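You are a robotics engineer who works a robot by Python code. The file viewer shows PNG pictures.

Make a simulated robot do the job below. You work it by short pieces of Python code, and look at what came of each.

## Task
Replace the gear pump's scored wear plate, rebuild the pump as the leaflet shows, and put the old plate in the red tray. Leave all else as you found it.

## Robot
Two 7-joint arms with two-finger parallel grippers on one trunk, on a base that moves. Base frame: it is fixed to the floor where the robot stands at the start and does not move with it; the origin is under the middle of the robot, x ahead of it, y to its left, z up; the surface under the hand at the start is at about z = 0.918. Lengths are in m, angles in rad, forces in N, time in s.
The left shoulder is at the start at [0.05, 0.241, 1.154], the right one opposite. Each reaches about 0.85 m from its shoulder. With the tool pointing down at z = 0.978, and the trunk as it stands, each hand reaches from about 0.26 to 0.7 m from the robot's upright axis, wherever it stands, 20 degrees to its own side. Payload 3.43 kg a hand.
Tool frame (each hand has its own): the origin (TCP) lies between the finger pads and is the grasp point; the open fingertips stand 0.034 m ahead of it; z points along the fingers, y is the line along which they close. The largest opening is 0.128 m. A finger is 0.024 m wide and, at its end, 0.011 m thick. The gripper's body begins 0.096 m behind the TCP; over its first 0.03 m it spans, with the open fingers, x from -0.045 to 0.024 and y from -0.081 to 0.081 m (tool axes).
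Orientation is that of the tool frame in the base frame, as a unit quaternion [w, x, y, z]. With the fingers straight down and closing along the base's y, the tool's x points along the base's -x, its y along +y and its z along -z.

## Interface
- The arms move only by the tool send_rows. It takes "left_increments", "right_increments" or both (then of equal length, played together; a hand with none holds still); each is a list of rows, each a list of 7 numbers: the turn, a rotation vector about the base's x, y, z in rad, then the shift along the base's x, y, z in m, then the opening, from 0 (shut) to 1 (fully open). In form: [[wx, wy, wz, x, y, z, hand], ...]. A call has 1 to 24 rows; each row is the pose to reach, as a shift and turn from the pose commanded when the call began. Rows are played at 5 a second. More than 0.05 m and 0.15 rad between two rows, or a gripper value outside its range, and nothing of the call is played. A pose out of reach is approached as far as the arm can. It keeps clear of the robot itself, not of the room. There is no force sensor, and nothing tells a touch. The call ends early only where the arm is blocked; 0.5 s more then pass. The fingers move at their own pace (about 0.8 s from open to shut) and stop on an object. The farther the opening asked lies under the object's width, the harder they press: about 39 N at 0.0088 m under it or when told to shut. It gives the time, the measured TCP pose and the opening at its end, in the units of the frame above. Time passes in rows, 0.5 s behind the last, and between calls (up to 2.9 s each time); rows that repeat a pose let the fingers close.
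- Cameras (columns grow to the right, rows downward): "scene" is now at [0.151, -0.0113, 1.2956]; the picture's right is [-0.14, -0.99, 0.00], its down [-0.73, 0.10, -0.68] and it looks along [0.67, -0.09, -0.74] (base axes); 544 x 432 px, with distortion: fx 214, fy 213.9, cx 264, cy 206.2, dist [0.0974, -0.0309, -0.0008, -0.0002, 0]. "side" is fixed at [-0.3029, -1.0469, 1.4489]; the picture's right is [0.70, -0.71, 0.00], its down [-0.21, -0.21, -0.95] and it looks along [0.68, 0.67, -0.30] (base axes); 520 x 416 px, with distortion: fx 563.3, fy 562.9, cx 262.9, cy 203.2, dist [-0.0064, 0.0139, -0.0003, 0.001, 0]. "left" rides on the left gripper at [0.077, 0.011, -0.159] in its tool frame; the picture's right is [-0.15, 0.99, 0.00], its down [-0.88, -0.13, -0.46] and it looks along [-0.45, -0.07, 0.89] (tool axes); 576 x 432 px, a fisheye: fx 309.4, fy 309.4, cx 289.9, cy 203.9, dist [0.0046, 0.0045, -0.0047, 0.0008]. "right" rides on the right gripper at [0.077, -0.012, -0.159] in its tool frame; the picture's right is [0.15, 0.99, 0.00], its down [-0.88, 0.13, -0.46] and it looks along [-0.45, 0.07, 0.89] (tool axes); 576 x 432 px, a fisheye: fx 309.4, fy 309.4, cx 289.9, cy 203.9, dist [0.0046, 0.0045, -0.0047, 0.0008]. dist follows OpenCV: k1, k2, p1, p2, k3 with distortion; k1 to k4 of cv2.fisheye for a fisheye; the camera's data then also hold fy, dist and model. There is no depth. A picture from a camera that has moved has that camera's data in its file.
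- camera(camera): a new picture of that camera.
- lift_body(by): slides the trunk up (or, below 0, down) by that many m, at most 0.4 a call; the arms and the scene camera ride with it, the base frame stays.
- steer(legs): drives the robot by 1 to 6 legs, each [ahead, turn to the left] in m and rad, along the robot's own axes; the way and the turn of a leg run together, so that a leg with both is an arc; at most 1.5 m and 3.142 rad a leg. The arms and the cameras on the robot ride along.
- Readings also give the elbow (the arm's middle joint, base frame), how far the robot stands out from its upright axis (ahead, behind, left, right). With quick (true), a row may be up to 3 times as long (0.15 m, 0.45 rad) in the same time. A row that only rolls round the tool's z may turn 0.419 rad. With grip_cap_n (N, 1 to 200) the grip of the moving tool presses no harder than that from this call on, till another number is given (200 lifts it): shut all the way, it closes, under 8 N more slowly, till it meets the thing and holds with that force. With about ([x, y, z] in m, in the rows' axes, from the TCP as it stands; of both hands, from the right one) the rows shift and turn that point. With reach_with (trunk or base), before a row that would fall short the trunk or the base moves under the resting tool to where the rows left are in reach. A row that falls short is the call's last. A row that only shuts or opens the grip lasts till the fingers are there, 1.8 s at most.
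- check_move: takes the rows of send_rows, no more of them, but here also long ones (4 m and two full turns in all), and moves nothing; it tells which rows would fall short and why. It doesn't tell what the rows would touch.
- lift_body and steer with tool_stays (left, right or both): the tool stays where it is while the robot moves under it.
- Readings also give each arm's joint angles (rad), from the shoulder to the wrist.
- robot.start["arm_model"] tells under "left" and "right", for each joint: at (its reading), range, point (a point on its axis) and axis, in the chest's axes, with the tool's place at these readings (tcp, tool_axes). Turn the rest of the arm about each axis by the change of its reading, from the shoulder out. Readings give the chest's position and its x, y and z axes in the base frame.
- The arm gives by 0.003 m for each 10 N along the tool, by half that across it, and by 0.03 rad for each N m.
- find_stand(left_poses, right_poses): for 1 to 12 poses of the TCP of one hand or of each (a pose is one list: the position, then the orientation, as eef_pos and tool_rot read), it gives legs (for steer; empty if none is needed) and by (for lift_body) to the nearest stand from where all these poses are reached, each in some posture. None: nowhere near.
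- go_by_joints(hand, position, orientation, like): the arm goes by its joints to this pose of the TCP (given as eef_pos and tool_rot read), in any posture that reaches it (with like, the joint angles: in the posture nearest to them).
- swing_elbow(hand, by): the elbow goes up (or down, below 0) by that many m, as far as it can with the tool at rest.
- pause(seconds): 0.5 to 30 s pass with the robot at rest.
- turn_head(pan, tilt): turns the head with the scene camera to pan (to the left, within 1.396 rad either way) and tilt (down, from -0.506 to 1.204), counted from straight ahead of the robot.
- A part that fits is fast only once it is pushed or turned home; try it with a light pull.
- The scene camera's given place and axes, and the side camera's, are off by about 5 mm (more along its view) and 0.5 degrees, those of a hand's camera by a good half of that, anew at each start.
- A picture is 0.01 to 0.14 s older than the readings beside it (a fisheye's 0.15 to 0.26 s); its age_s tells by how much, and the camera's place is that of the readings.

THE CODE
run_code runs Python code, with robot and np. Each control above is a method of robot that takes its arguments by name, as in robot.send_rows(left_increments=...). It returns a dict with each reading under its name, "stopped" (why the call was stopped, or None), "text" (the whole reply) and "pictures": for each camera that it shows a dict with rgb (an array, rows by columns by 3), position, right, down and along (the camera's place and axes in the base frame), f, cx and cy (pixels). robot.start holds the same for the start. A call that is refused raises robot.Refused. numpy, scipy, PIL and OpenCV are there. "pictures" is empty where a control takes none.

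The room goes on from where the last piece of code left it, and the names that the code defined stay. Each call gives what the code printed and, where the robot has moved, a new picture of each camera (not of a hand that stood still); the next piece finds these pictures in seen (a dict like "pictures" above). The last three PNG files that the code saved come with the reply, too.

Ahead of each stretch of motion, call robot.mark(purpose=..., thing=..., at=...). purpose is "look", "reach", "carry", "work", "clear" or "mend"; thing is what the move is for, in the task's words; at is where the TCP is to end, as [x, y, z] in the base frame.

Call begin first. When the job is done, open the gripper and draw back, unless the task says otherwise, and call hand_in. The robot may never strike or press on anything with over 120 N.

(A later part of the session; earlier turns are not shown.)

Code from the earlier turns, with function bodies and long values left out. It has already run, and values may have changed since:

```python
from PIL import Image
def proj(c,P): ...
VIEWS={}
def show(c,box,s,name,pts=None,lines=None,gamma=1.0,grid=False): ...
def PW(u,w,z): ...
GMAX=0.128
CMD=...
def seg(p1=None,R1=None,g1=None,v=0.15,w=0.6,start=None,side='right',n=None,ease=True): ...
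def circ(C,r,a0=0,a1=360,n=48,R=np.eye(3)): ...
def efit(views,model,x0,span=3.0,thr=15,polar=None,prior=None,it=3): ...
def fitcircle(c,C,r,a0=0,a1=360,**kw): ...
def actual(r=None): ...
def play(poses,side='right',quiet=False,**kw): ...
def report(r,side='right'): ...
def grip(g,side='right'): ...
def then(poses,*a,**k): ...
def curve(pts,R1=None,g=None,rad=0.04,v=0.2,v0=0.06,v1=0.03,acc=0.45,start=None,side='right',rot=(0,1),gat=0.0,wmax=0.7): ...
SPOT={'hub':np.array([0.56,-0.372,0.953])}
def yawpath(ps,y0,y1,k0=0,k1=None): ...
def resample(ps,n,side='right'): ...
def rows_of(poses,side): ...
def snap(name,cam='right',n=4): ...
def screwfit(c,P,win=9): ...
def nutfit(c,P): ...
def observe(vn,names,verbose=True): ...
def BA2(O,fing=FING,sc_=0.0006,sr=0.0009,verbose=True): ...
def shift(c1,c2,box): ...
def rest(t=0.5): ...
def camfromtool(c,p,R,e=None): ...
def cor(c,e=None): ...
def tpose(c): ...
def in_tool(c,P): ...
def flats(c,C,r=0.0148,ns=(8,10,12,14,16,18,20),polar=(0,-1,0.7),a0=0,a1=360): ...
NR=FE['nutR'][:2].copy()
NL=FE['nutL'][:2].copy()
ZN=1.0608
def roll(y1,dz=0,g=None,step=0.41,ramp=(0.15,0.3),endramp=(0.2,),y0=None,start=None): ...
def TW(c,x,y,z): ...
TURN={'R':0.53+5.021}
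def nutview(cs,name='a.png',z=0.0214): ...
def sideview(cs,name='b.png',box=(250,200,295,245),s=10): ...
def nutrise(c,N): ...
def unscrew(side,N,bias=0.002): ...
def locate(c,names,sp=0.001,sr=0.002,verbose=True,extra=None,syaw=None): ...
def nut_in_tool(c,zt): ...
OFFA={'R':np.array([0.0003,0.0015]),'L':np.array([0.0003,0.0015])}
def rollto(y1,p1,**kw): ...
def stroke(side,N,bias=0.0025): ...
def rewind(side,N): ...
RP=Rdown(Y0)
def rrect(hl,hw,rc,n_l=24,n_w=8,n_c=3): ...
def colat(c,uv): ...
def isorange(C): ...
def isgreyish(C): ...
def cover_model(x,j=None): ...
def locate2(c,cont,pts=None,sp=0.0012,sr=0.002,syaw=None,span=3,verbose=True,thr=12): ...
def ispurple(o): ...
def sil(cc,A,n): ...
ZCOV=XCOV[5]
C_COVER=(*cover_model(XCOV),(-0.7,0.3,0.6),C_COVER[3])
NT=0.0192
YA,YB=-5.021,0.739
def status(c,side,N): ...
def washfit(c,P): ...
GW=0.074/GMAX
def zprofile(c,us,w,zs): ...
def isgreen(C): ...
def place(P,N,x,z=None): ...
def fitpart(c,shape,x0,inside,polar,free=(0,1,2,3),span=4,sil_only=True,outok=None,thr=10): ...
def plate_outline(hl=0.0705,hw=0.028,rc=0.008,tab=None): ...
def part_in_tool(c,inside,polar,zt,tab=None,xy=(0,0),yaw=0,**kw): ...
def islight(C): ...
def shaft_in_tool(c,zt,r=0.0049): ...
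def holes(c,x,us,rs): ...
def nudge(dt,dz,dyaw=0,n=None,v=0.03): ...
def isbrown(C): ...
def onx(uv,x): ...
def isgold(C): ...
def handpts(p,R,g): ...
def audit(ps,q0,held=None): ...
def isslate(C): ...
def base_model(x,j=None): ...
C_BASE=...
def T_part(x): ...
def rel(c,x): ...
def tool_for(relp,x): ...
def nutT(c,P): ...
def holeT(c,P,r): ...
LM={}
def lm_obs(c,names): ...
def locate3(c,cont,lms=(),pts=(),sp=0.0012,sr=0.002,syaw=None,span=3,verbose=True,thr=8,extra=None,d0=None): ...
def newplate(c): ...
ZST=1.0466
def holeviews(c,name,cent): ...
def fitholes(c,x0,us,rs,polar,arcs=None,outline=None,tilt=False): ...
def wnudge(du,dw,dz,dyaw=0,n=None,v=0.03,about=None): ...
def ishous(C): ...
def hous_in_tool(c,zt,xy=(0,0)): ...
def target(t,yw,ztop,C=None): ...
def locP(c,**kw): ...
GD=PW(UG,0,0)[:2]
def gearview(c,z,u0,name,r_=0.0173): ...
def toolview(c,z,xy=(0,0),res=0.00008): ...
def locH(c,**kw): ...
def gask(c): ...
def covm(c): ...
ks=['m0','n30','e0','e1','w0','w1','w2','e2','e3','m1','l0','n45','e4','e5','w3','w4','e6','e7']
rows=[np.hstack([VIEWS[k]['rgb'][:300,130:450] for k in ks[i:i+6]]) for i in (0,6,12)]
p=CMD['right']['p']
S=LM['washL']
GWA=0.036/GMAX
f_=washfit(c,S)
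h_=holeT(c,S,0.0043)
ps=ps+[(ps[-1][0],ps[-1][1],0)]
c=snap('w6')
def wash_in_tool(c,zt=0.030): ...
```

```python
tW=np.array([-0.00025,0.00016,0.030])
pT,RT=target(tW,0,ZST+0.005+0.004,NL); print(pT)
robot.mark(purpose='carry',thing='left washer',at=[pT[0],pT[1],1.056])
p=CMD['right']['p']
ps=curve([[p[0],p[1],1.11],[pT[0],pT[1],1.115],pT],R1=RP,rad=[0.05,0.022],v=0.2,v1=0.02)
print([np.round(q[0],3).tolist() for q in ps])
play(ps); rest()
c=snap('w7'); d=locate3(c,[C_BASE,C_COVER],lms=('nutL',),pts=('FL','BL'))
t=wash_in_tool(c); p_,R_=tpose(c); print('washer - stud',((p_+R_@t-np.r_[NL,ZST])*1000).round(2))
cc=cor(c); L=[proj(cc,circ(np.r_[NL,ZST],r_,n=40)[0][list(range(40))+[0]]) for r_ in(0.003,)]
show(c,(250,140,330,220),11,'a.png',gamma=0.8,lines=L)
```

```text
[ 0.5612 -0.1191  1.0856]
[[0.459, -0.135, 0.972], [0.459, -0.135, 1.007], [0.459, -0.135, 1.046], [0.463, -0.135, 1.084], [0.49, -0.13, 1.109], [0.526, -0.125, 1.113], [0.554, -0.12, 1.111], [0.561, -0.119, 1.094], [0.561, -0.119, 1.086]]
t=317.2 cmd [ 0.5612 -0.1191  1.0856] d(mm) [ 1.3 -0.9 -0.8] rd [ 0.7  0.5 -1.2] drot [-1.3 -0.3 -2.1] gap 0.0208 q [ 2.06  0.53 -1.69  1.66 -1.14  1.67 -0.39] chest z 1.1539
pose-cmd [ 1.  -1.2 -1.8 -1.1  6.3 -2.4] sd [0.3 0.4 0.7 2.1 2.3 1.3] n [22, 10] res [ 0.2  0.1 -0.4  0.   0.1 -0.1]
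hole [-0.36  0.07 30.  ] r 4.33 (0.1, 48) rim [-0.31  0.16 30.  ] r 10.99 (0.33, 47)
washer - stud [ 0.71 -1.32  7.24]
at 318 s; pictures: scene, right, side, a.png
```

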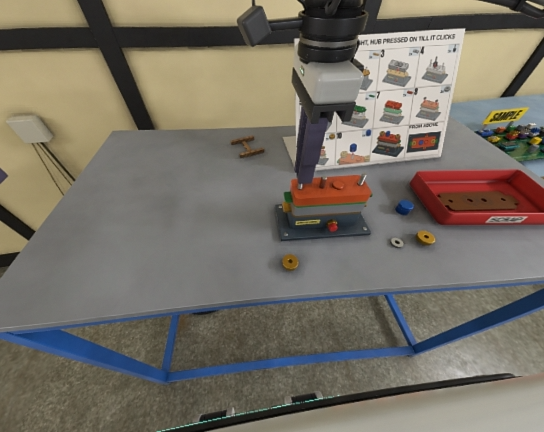

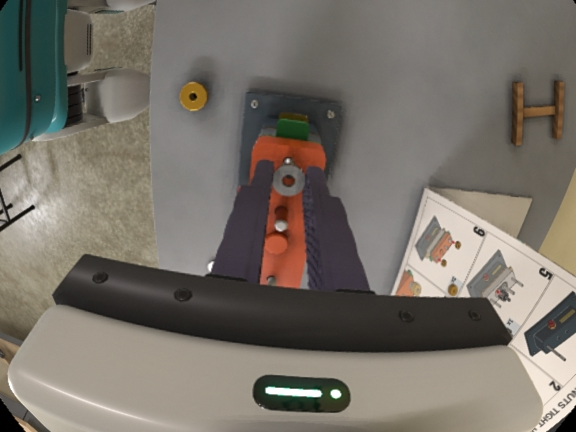

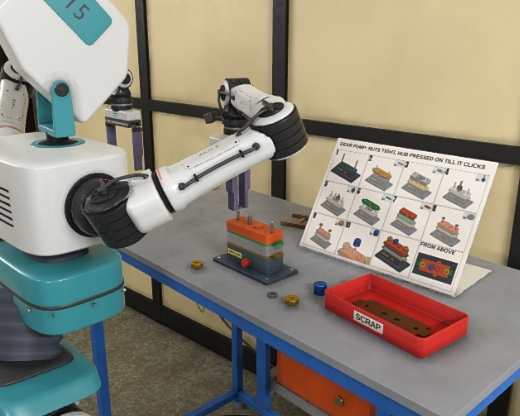

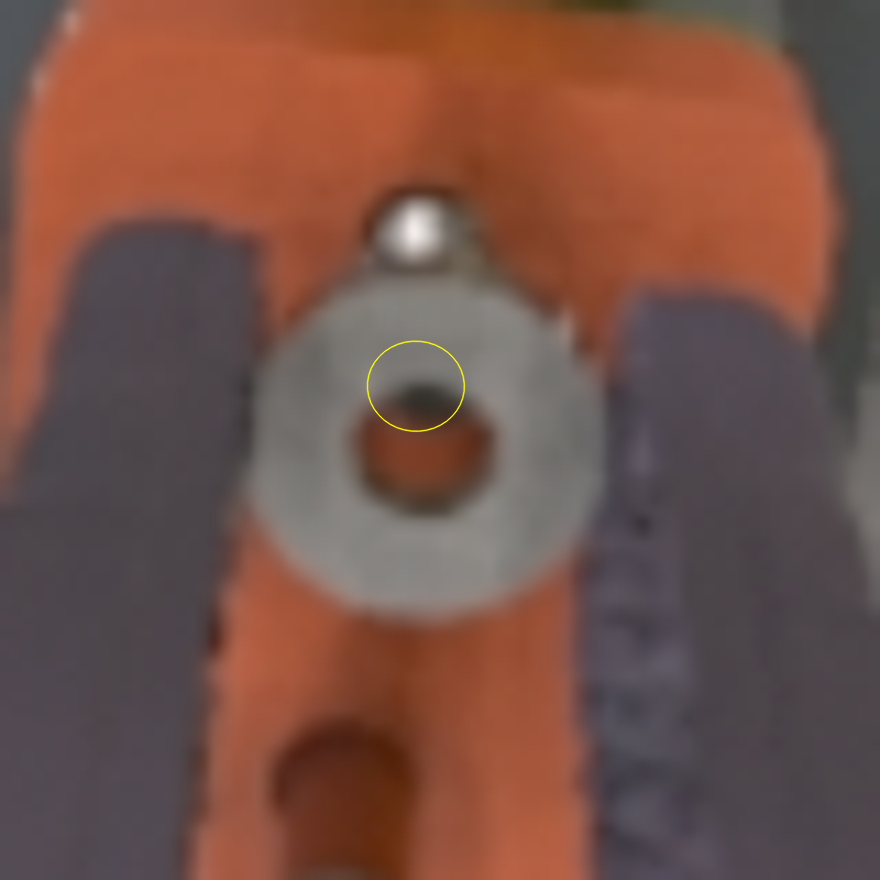

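```python
def wm(c,N,cont=None,lms=('nutL',),pts=('FL','BL'),zt=0.030):
    d=locate3(c,[C_BASE] if cont is None else cont,lms=lms,pts=pts)
    t=wash_in_tool(c,zt); p_,R_=tpose(c); e=p_+R_@t-np.r_[N,ZST]; print('washer - stud',(e*1000).round(2)); return e
wm(c,NL)
cc=cor(c); cl=lambda C,r_:proj(cc,circ(np.array(C),r_,n=40)[0][list(range(40))+[0]])
L=[cl(np.r_[NL,ZST],0.003),cl(np.r_[NL,ZST-0.001],0.004),cl(np.r_[NL,ZCOV],0.004),cl(np.r_[GD[:2],1.044],0.004),cl(np.r_[GD[:2],1.043],0.005)]
show(c,(255,145,320,240),11,'a.png',gamma=0.7,lines=L)
show(c,(255,145,320,240),11,'b.png',gamma=0.7)
Image.fromarray(np.hstack([np.array(Image.open(f)) for f in('a.png','b.png')])).save('a.png'); import os; os.remove('b.png')
print(GD)
```

```text
pose-cmd [-0.2 -1.3 -2.1 -0.8  0.1 -2.5] sd [0.3 0.3 0.5 2.1 1.9 1.3] n [22] res [ 0.4  0.1 -0.1 -0.   0.  -0.1]
hole [-0.36  0.07 30.  ] r 4.33 (0.1, 48) rim [-0.31  0.17 30.  ] r 10.99 (0.33, 47)
washer - stud [-0.28 -1.45  6.9 ]
[ 0.5594 -0.1617]
at 318 s; pictures: a.png
```

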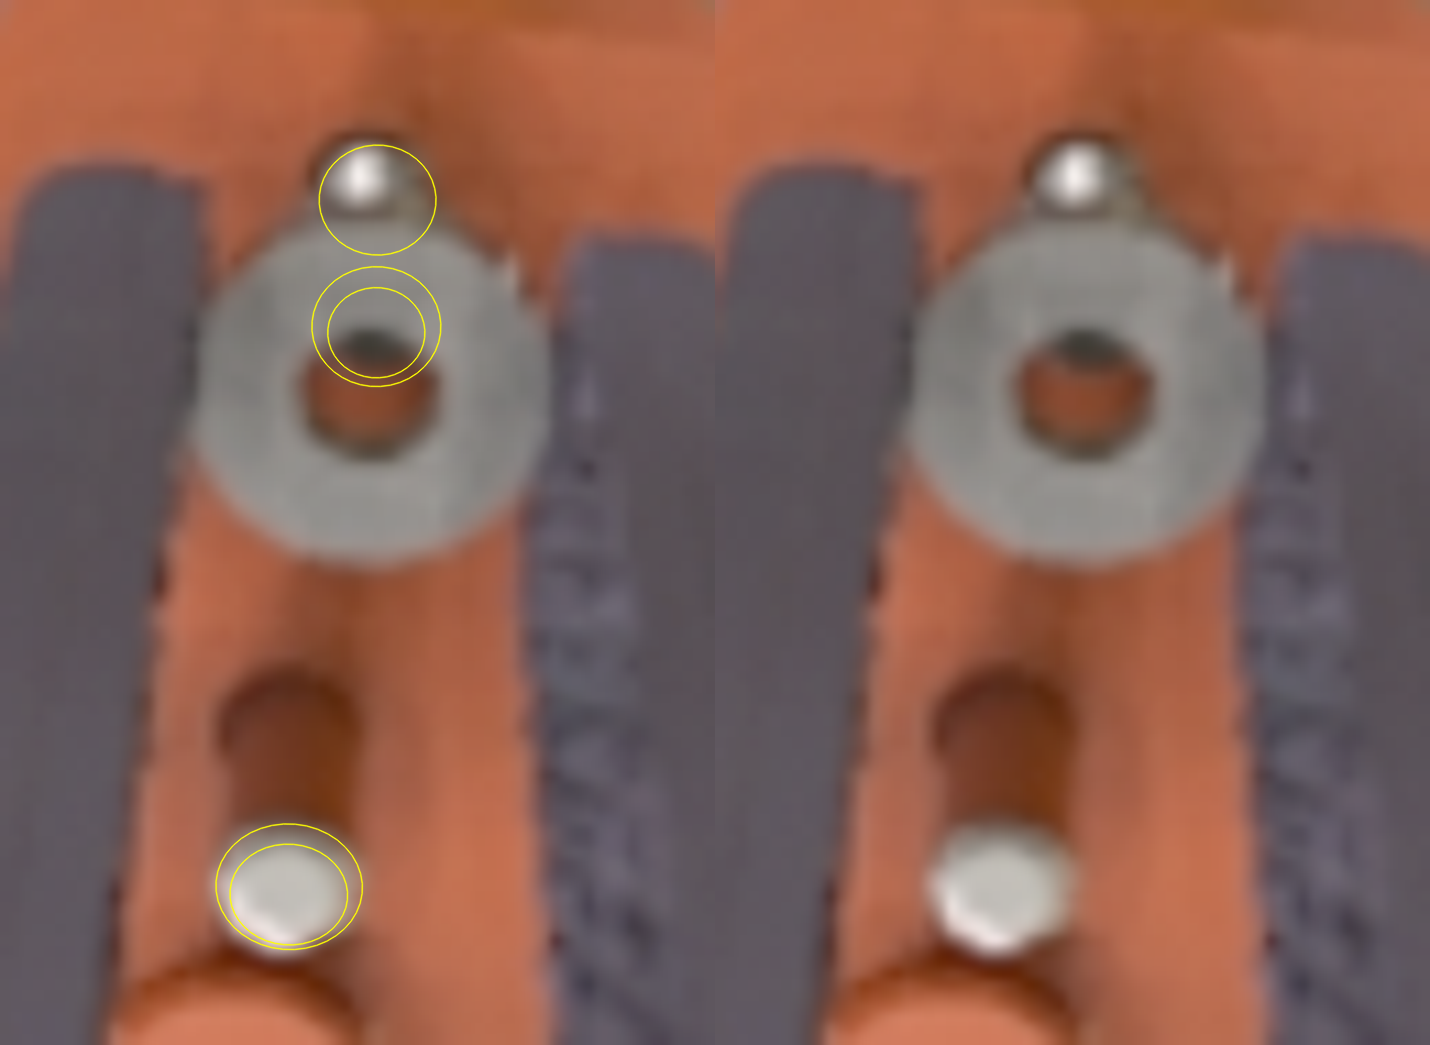

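```python
p=CMD['right']['p']
play(seg(p+[0.0002,0.0013,-0.0005],n=1)); rest()
c=snap('w8'); e=wm(c,NL)
def studview(c,N,name='a.png',box=(255,145,320,240)):
    cc=cor(c); cl=lambda C,r_:proj(cc,circ(np.array(C),r_,n=40)[0][list(range(40))+[0]])
    L=[cl(np.r_[N,ZST],0.003),cl(np.r_[N,ZST-0.001],0.004),cl(np.r_[N,ZCOV],0.004),cl(np.r_[GD[:2],1.044],0.004),cl(np.r_[GD[:2],1.043],0.005)]
    show(c,box,11,'t1.png',gamma=0.7,lines=L); show(c,box,11,'t2.png',gamma=0.7)
    im=np.hstack([np.array(Image.open(f)) for f in('t1.png','t2.png')]); os.remove('t1.png'); os.remove('t2.png'); Image.fromarray(im).save(name)
studview(c,NL)
```

```text
t=318.1 cmd [ 0.5614 -0.1178  1.0851] d(mm) [-0.  -0.  -1.2] rd [ 0.9  0.8 -0.2] drot [-1.1 -1.  -1.5] gap 0.0208 q [ 2.06  0.52 -1.69  1.66 -1.13  1.67 -0.39] chest z 1.1539
pose-cmd [-0.2 -0.8 -0.9 -0.5 -0.3 -4.5] sd [0.3 0.3 0.5 2.  1.9 1.5] n [22] res [-0.  -0.1 -0.   0.1  0.1  0. ]
hole [-0.36  0.11 30.  ] r 4.31 (0.24, 46) rim [-0.28  0.18 30.  ] r 11.00 (0.36, 47)
washer - stud [0.   0.39 7.55]
at 319 s; pictures: scene, side, a.png
```

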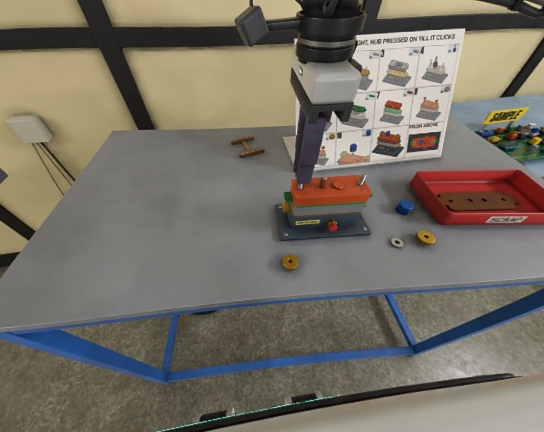

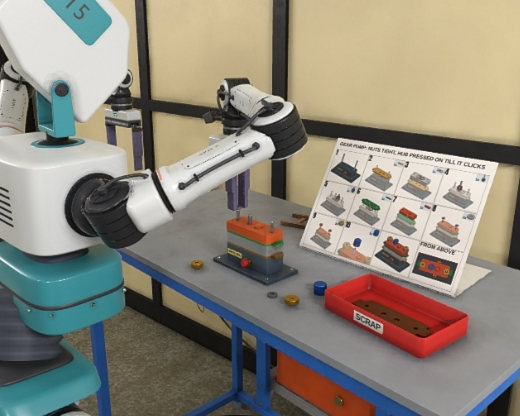

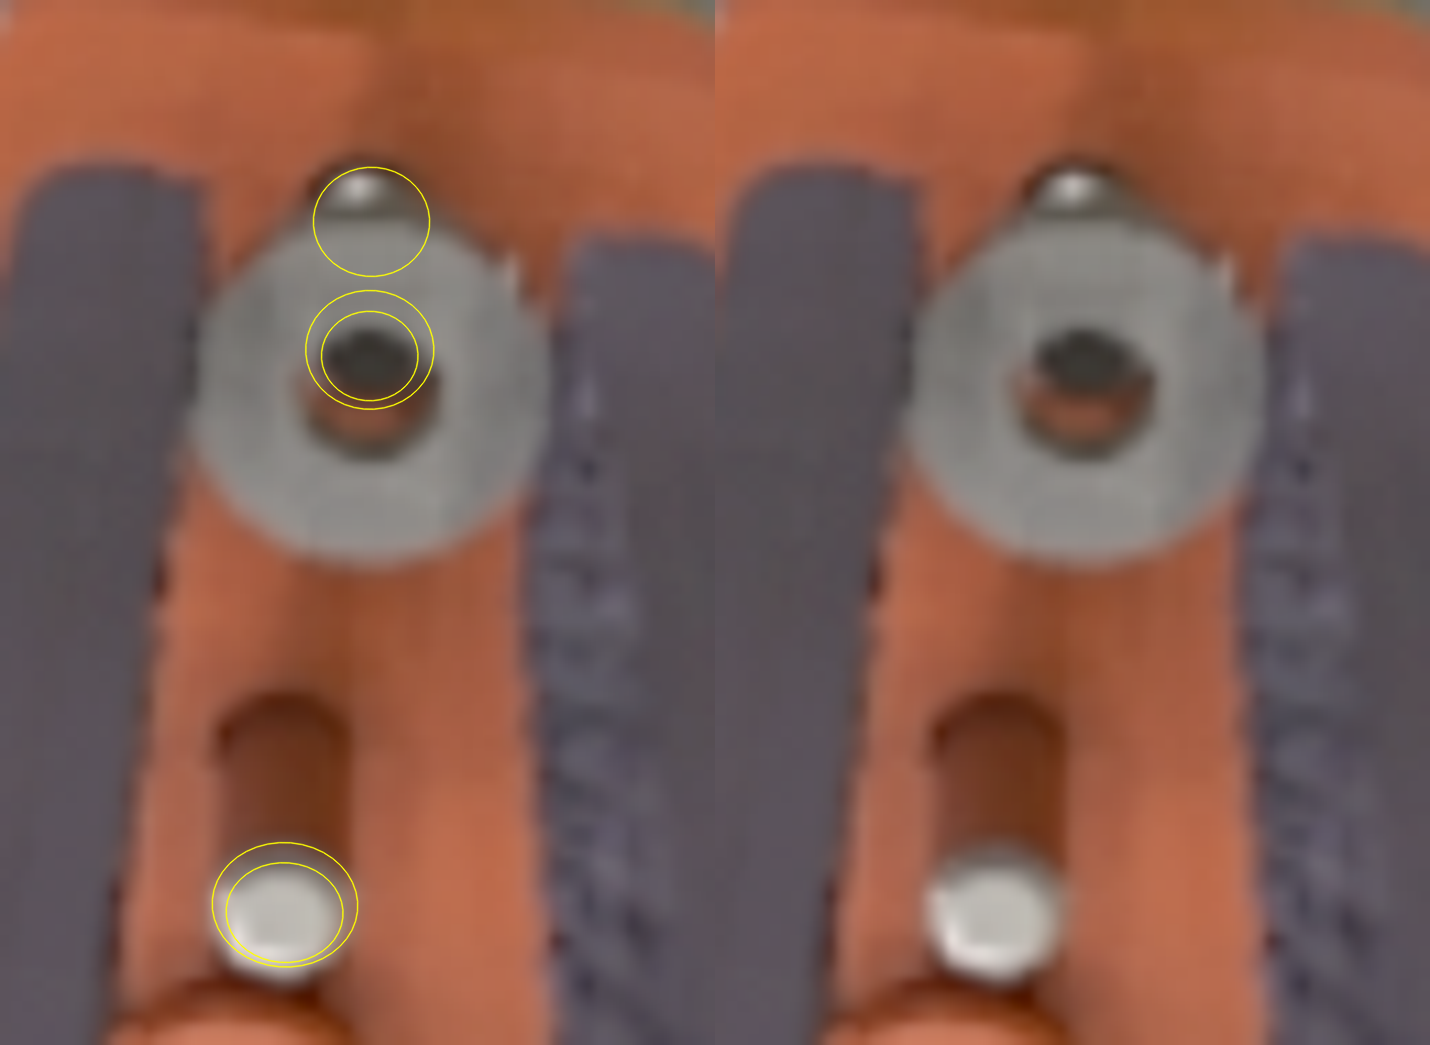

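```python
p=CMD['right']['p']
play(seg(p+[0,0,-0.010],n=5,ease=False)); rest()
c=snap('w9'); e=wm(c,NL); studview(c,NL)
```

```text
t=319.9 cmd [ 0.5614 -0.1178  1.0751] d(mm) [-0.1 -0.3 -1.1] rd [ 0.1 -0.3 -0.8] drot [ 0.3  0.4 -2.3] gap 0.0208 q [ 2.05  0.53 -1.69  1.68 -1.15  1.65 -0.38] chest z 1.1539
pose-cmd [-0.1 -1.2 -0.6 -0.6 -0.  -5.1] sd [0.3 0.3 0.5 2.  1.9 1.5] n [22] res [ 0.2 -0.1 -0.1  0.1 -0.   0. ]
hole [-0.7   0.18 30.  ] r 4.51 (0.23, 48) rim [-0.22  0.2  30.  ] r 11.03 (0.4, 48)
washer - stud [ 0.11 -0.42 -2.15]
at 320 s; pictures: scene, right, side, a.png
```

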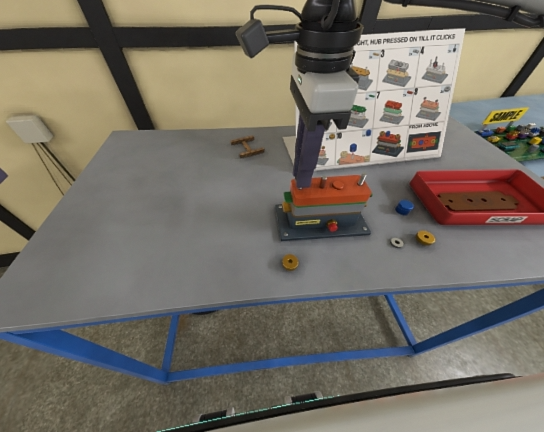

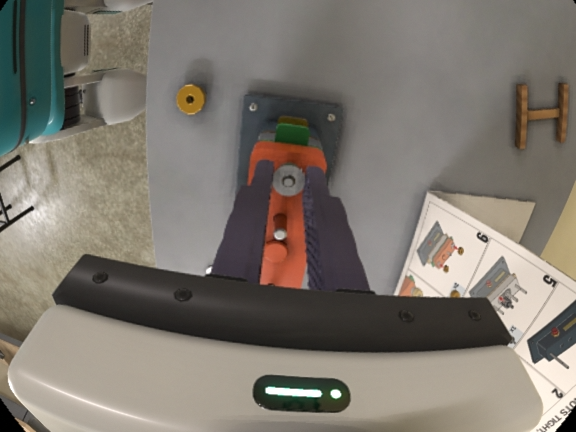

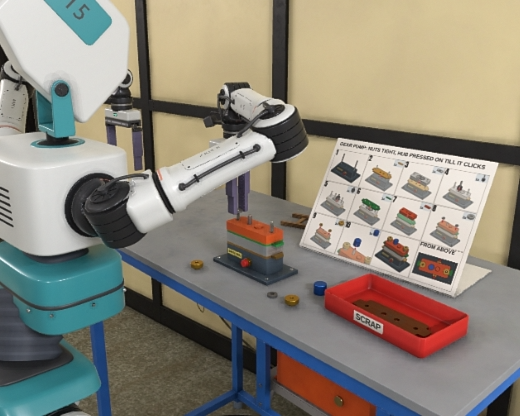

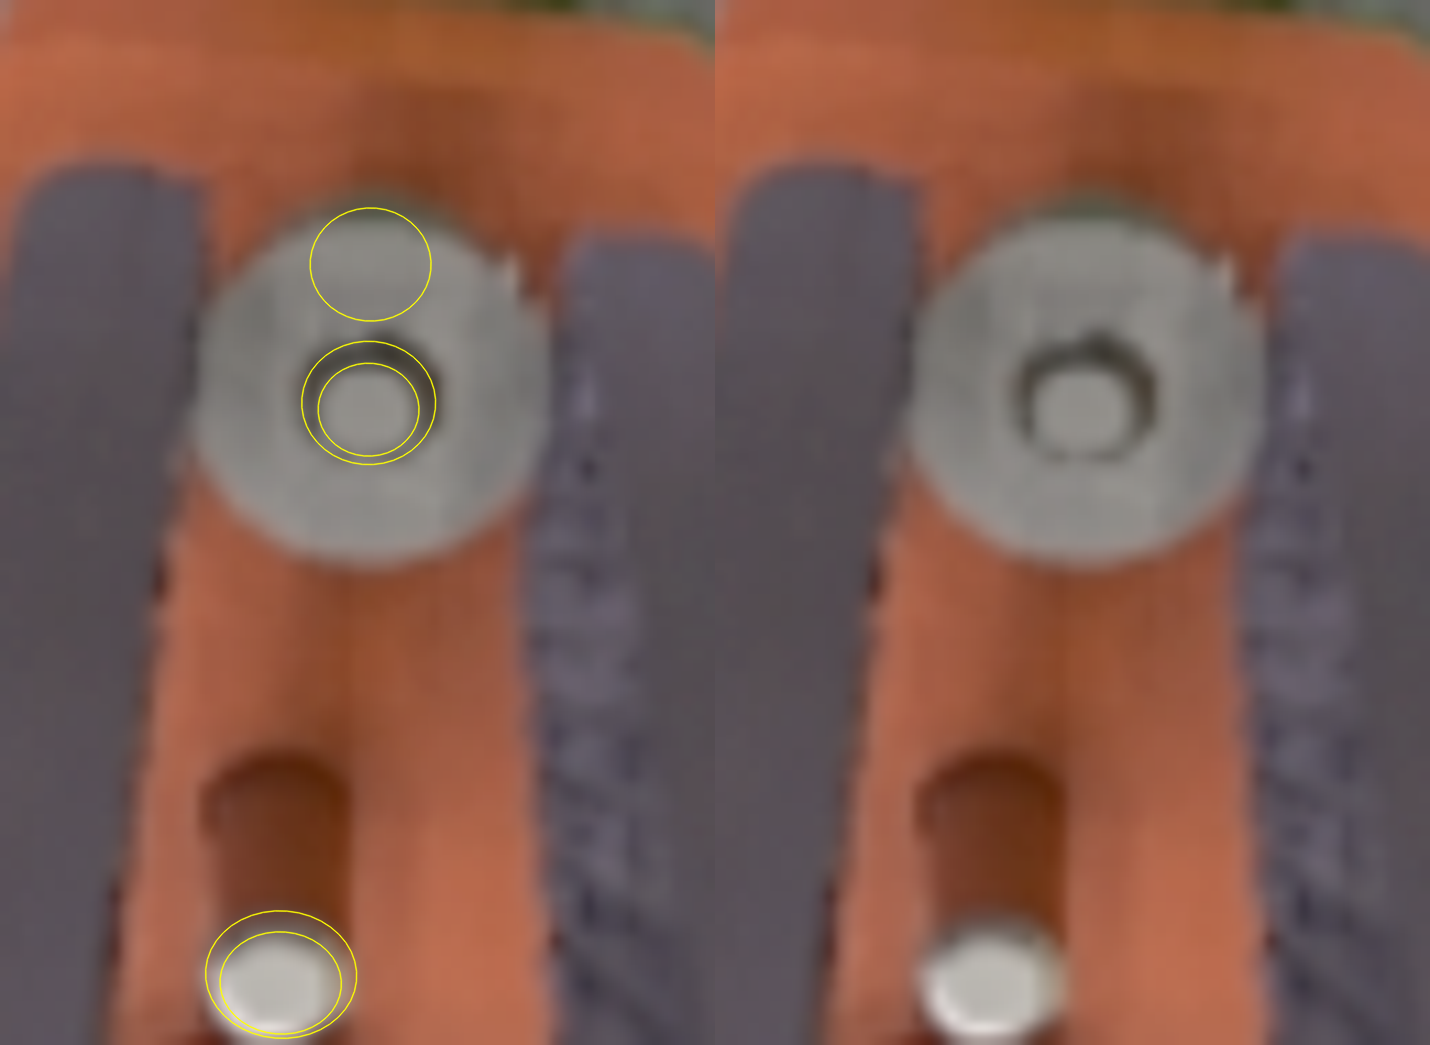

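```python
p=CMD['right']['p']
ps=seg([p[0],p[1]-0.0002,1.0566],n=4,ease=False)
ps=ps+[(ps[-1][0],ps[-1][1],GWA)]
play(ps[:-1],quiet=True)
robot.mark(purpose='clear',thing='left washer',at=[p[0],p[1],1.10])
play(grip(GWA))
c=snap('w10',n=3); wm(c,NL); studview(c,NL,'b.png')
S=np.r_[SPOT['washR'][:2],0.922]
robot.mark(purpose='reach',thing='right washer',at=[S[0],S[1],0.9524])
p=CMD['right']['p']
ps=curve([[p[0],p[1],1.112],[S[0],S[1],1.09],[S[0],S[1],0.964]],R1=RP,g=GWA,rad=[0.025,0.06],v=0.22)
print([np.round(q[0],3).tolist() for q in ps])
play(ps); rest()
c=snap('w11'); t=wash_in_tool(c,0.042)
show(c,(200,100,380,260),5,'a.png',gamma=0.8)
```

```text
t=322.3 cmd [ 0.5614 -0.118   1.0566] d(mm) [-0.1 -0.7 -1.1] rd [-0.1 -0.4 -0.5] drot [-1.5  0.3 -4.4] gap 0.0355 q [ 2.03  0.54 -1.73  1.71 -1.17  1.61 -0.38] chest z 1.1536
pose-cmd [ 0.  -0.8 -0.9 -0.5 -0.1 -2.4] sd [0.3 0.3 0.4 2.  1.9 1.3] n [18] res [ 0.2 -0.1 -0.1  0.1  0.   0. ]
hole [-0.42 -0.14 30.  ] r 4.85 (0.42, 33) rim [-0.19  0.07 30.  ] r 11.14 (0.2, 44)
washer - stud [ -0.1    0.14 -20.92]
[[0.561, -0.118, 1.076], [0.558, -0.127, 1.108], [0.542, -0.165, 1.107], [0.525, -0.203, 1.102], [0.509, -0.241, 1.098], [0.494, -0.278, 1.09], [0.482, -0.305, 1.062], [0.48, -0.31, 1.024], [0.48, -0.31, 0.994], [0.48, -0.31, 0.974], [0.48, -0.31, 0.964]]
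t=324.9 cmd [ 0.48  -0.31   0.964] d(mm) [-0.7  0.5 -0.4] rd [ 0.2  1.6 -0.1] drot [-0.1 -0.3 -3. ] gap 0.0355 q [ 1.94  1.27 -1.82  2.18 -1.42  1.6  -0.62] chest z 1.1537
hole [-1.55  0.19 42.  ] r 4.15 (0.12, 48) rim [-1.41  0.22 42.  ] r 11.03 (0.15, 48)
at 325 s; pictures: scene, right, side, b.png, a.png
```

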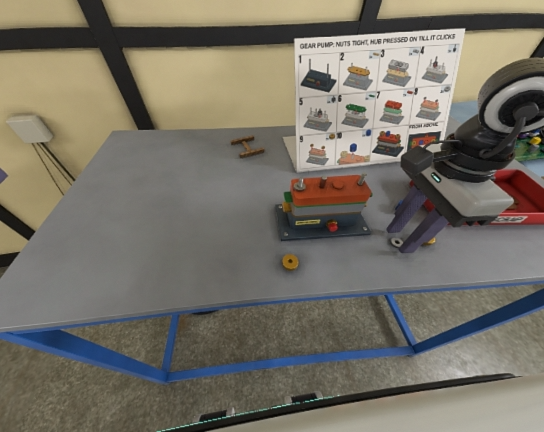

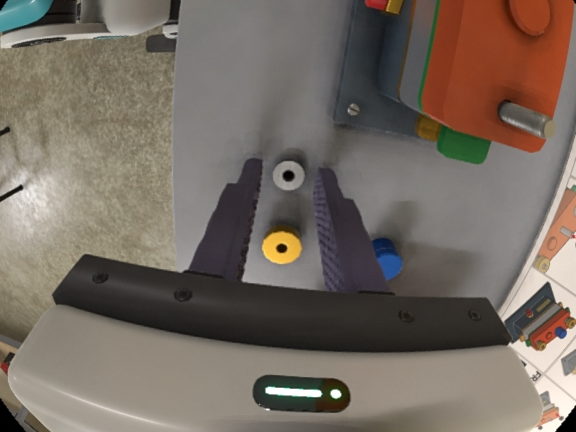

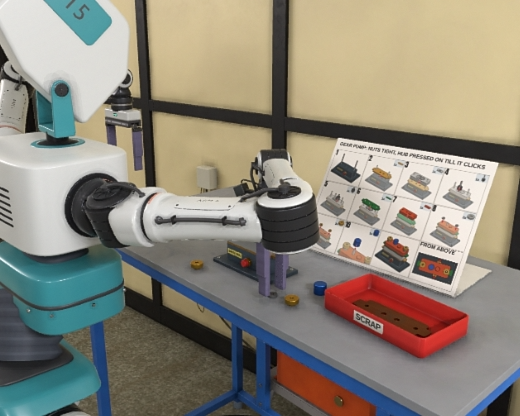

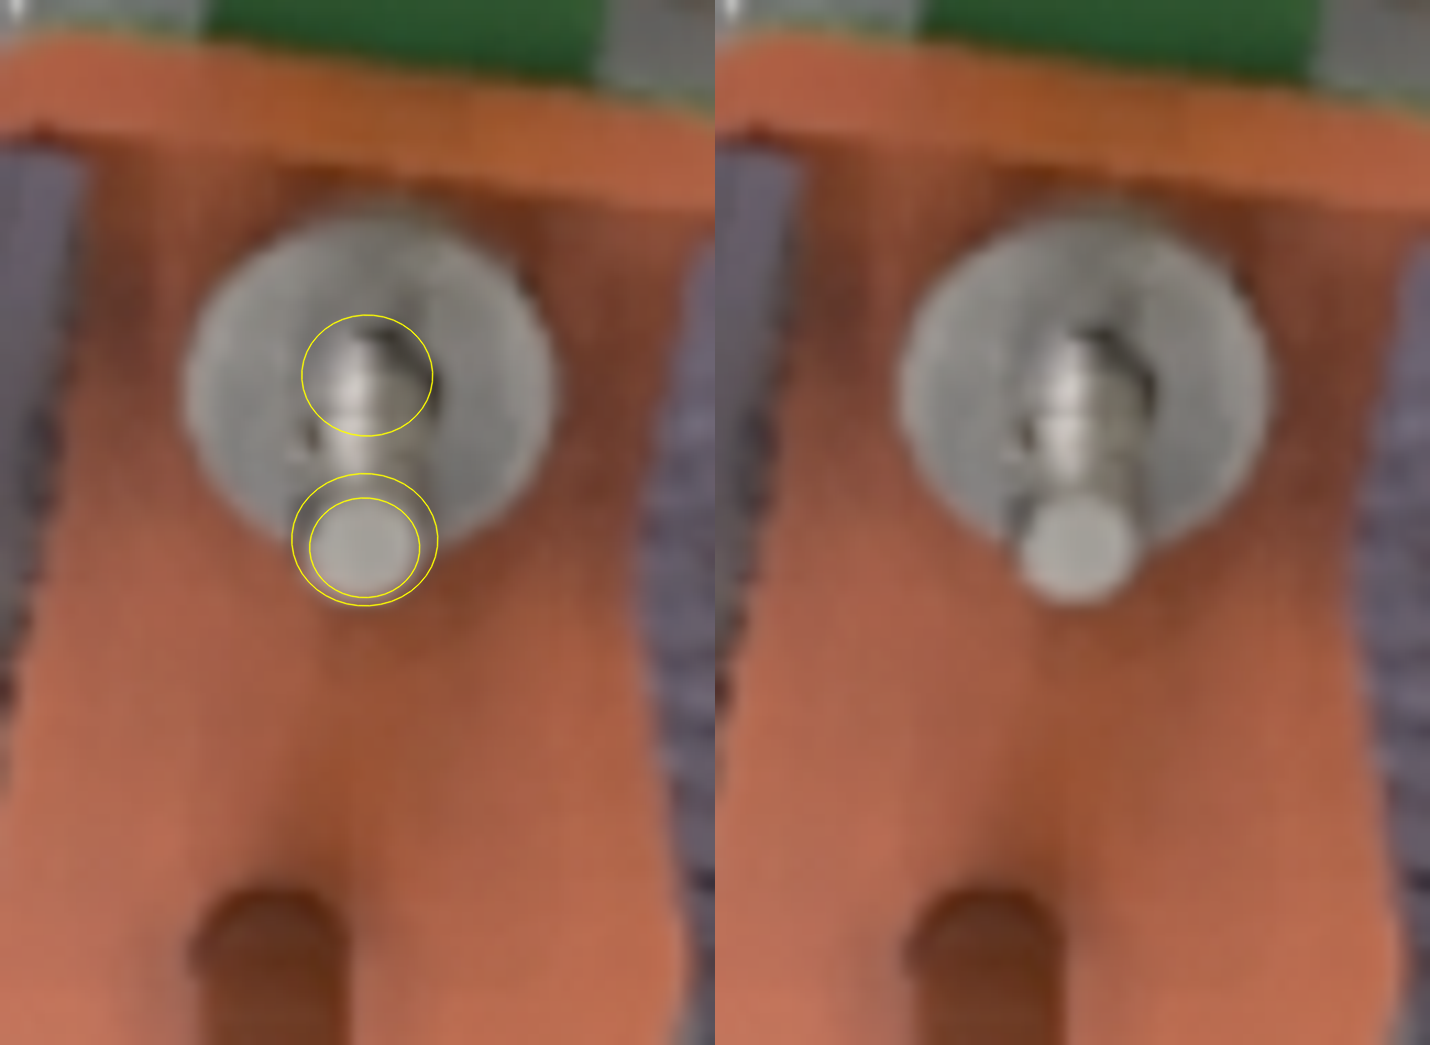

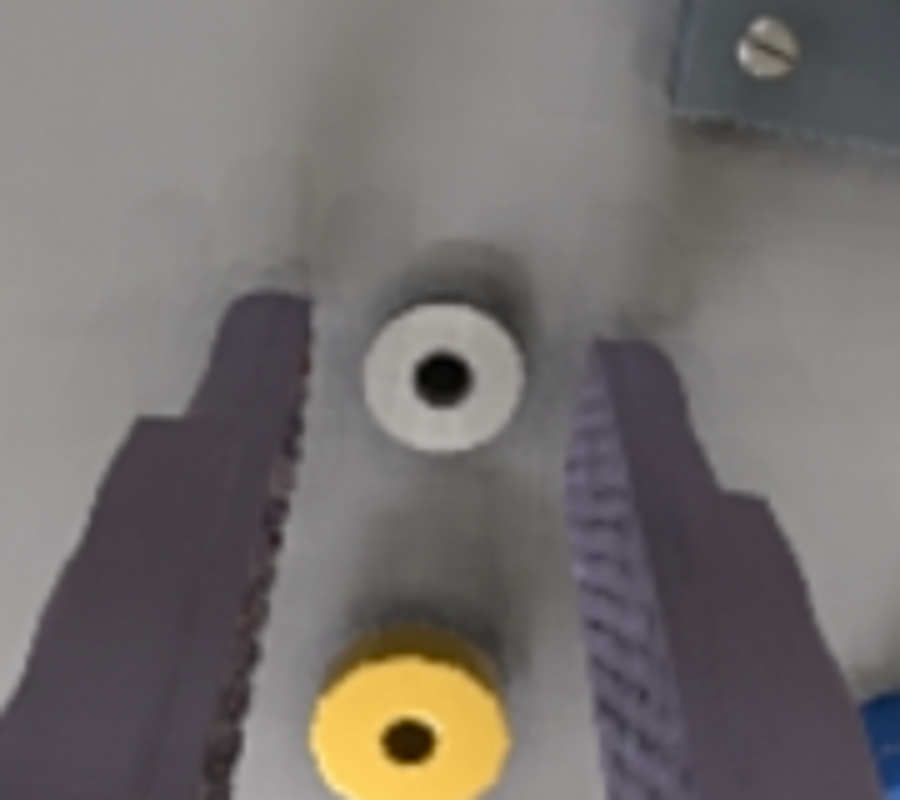

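```python
ps=nudge((-0.0012,0.0001),0.9524-CMD['right']['p'][2],0,n=3)
ps=ps+[(ps[-1][0],ps[-1][1],0)]
play(ps); rest()
c=snap('w12'); t=wash_in_tool(c)
show(c,(200,100,380,260),5,'a.png',gamma=0.8)
```

```text
t=327.0 cmd [ 0.48   -0.3112  0.9524] d(mm) [ 0.4 -0.6 -0.5] rd [ 1.   0.9 -1.5] drot [-1.9  1.  -1.1] gap 0.0208 q [ 1.92  1.27 -1.83  2.18 -1.45  1.57 -0.63] chest z 1.1537
hole [-0.21  0.12 30.  ] r 4.19 (0.2, 48) rim [-0.12  0.11 30.  ] r 11.00 (0.29, 48)
at 328 s; pictures: scene, right, side, a.png
```

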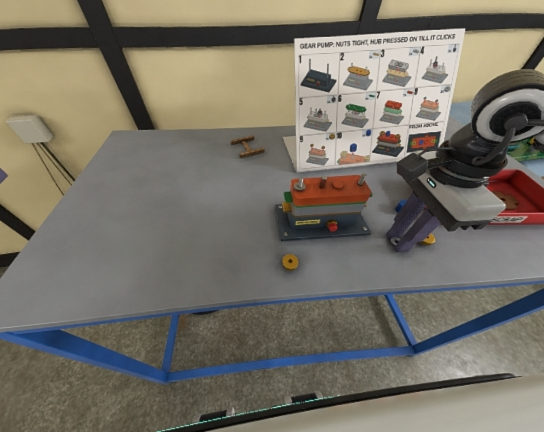

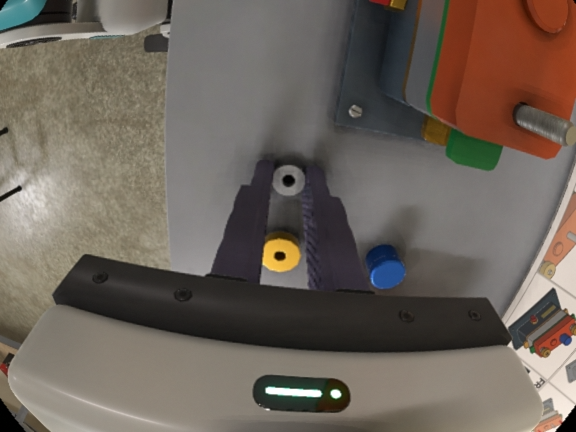

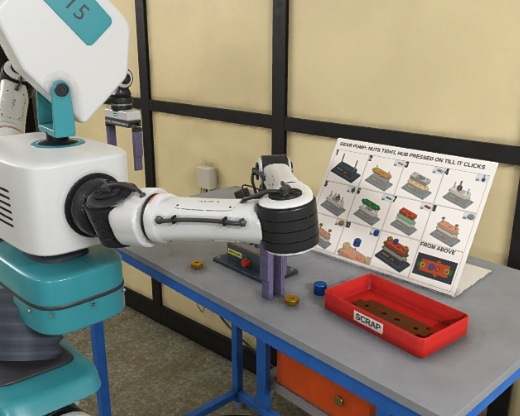

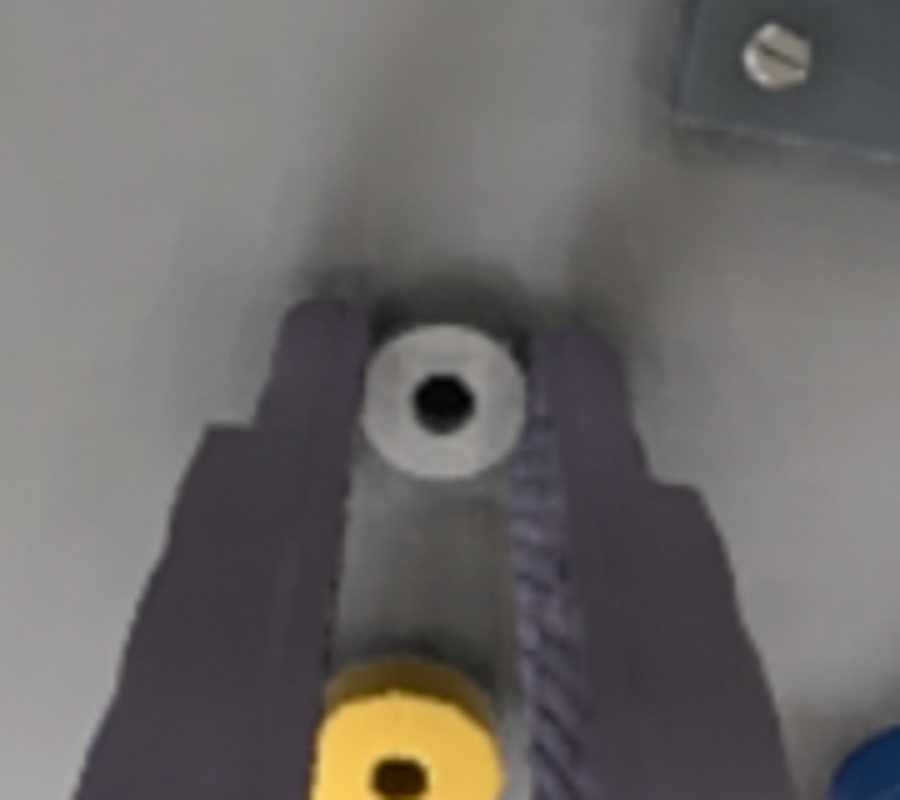

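```python
tW=np.array([-0.00016,0.00012,0.030])
pT,RT=target(tW,0,ZST+0.005+0.004,NR); pT=pT+[0,0.0006,0]; print(pT)
robot.mark(purpose='carry',thing='right washer',at=[pT[0],pT[1],1.0566])
p=CMD['right']['p']
ps=curve([[p[0],p[1],1.11],[pT[0],pT[1],1.115],pT],R1=RP,rad=[0.05,0.022],v=0.2,v1=0.02)
play(ps); rest()
c=snap('w13')
sh=PW(0.0002,-0.00055,0)-PW(0,0,0)
C_COV2=(C_COVER[0]+sh,C_COVER[1]+sh,C_COVER[2],C_COVER[3])
e=wm(c,NR,cont=[C_BASE,C_COV2],lms=(),pts=())
cc=cor(c); cl=lambda C,r_:proj(cc,circ(np.array(C),r_,n=40)[0][list(range(40))+[0]])
L=[cl(np.r_[N_,ZST],0.003) for N_ in(NL,NR)]+[cl(np.r_[NR,ZST-0.001],0.004),cl(np.r_[GD[:2],1.044],0.004),cl(np.r_[GD[:2],1.043],0.005)]
show(c,(220,0,380,220),5,'b.png',gamma=0.8,lines=L,pts=np.vstack([x[1] for x in locate3.E]))
studview(c,NR,box=(255,135,320,215))
```

```text
[ 0.5558 -0.2337  1.0856]
t=329.8 cmd [ 0.5558 -0.2337  1.0856] d(mm) [-0.7 -0.7  1. ] rd [ 0.5 -0.1  1.2] drot [-0.2  1.  -1.5] gap 0.0208 q [ 2.09  0.84 -1.72  1.76 -1.18  1.75 -0.59] chest z 1.1538
pose-cmd [ 0.3 -0.2 -0.9 -0.1  1.8 -3.9] sd [0.2 0.5 0.4 1.9 1.2 1.2] n [42, 41] res []
hole [-0.27  0.12 30.  ] r 4.30 (0.26, 48) rim [-0.09  0.21 30.  ] r 10.87 (0.57, 33)
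washer - stud [0.28 0.3  8.11]
at 330 s; pictures: scene, right, side, b.png, a.png
```

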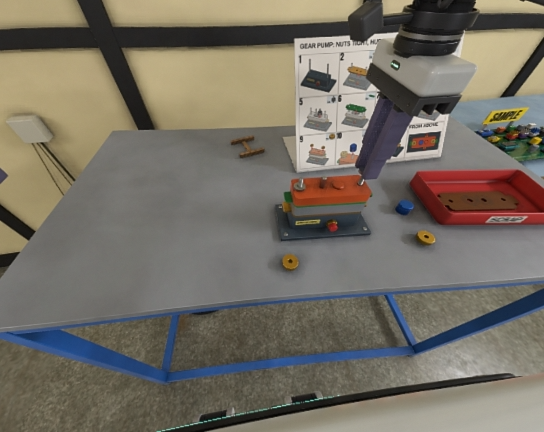

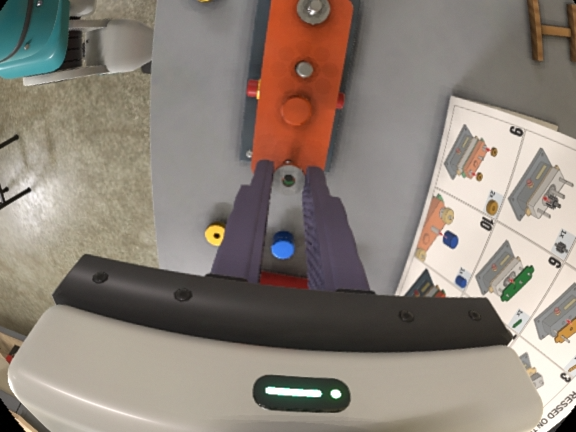

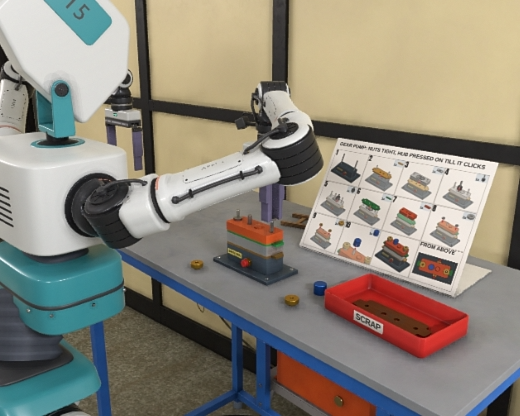

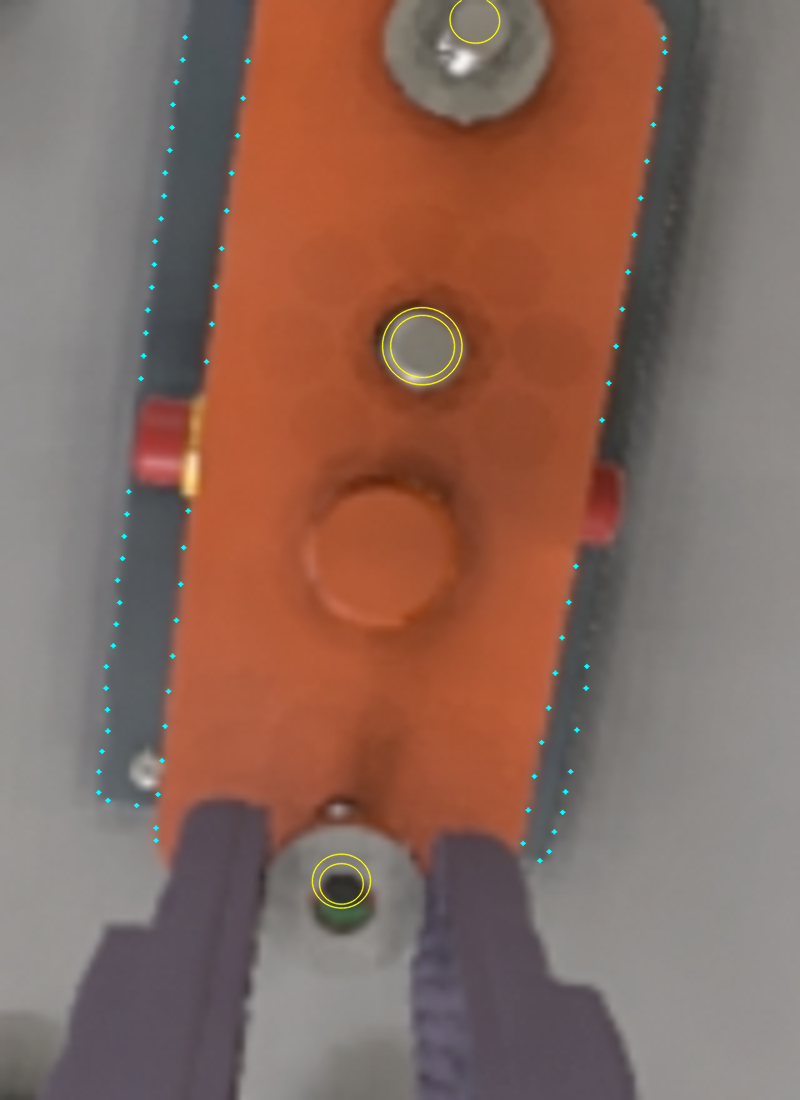

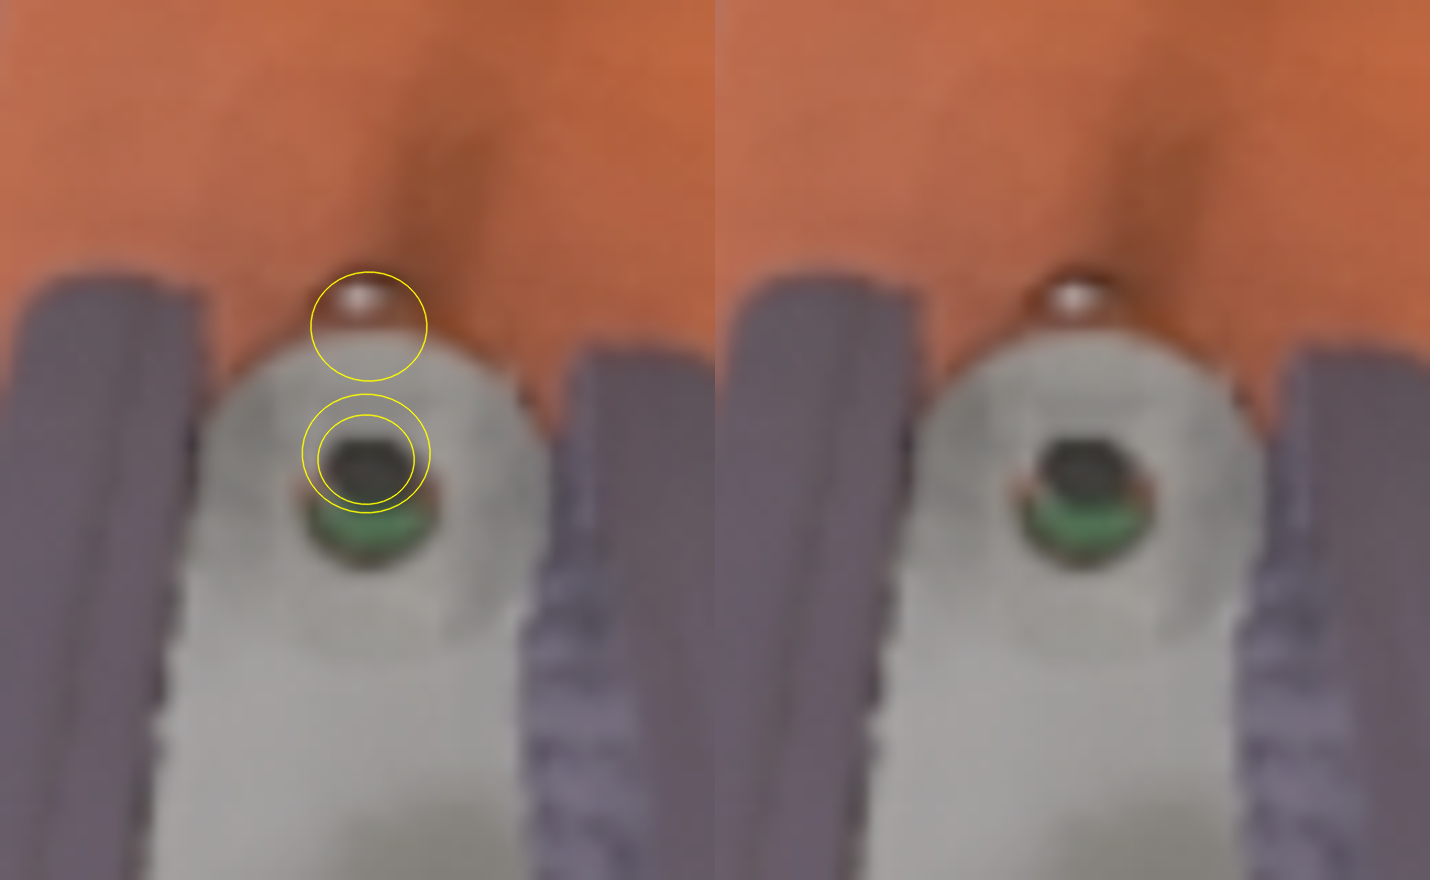

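```python
p=CMD['right']['p']
play(seg(p+[-0.0001,-0.0003,-0.0105],n=5,ease=False)); rest()
c=snap('w14'); e=wm(c,NR,cont=[C_BASE,C_COV2],lms=(),pts=()); studview(c,NR,box=(255,135,320,215))
```

```text
t=331.7 cmd [ 0.5557 -0.234   1.0751] d(mm) [-0.8 -1.   1. ] rd [-1.1 -1.1  0.1] drot [-0.1 -0.4 -1.9] gap 0.0208 q [ 2.08  0.85 -1.72  1.78 -1.2   1.73 -0.58] chest z 1.1538
pose-cmd [ 0.1 -0.6 -0.2 -0.3  1.2 -2.5] sd [0.1 0.5 0.4 1.9 1.2 1.2] n [38, 39] res []
hole [-0.53  0.15 30.  ] r 4.58 (0.36, 45) rim [-0.11  0.21 30.  ] r 10.91 (0.52, 35)
washer - stud [-0.03 -0.72 -1.74]
at 332 s; pictures: scene, right, side, a.png
```

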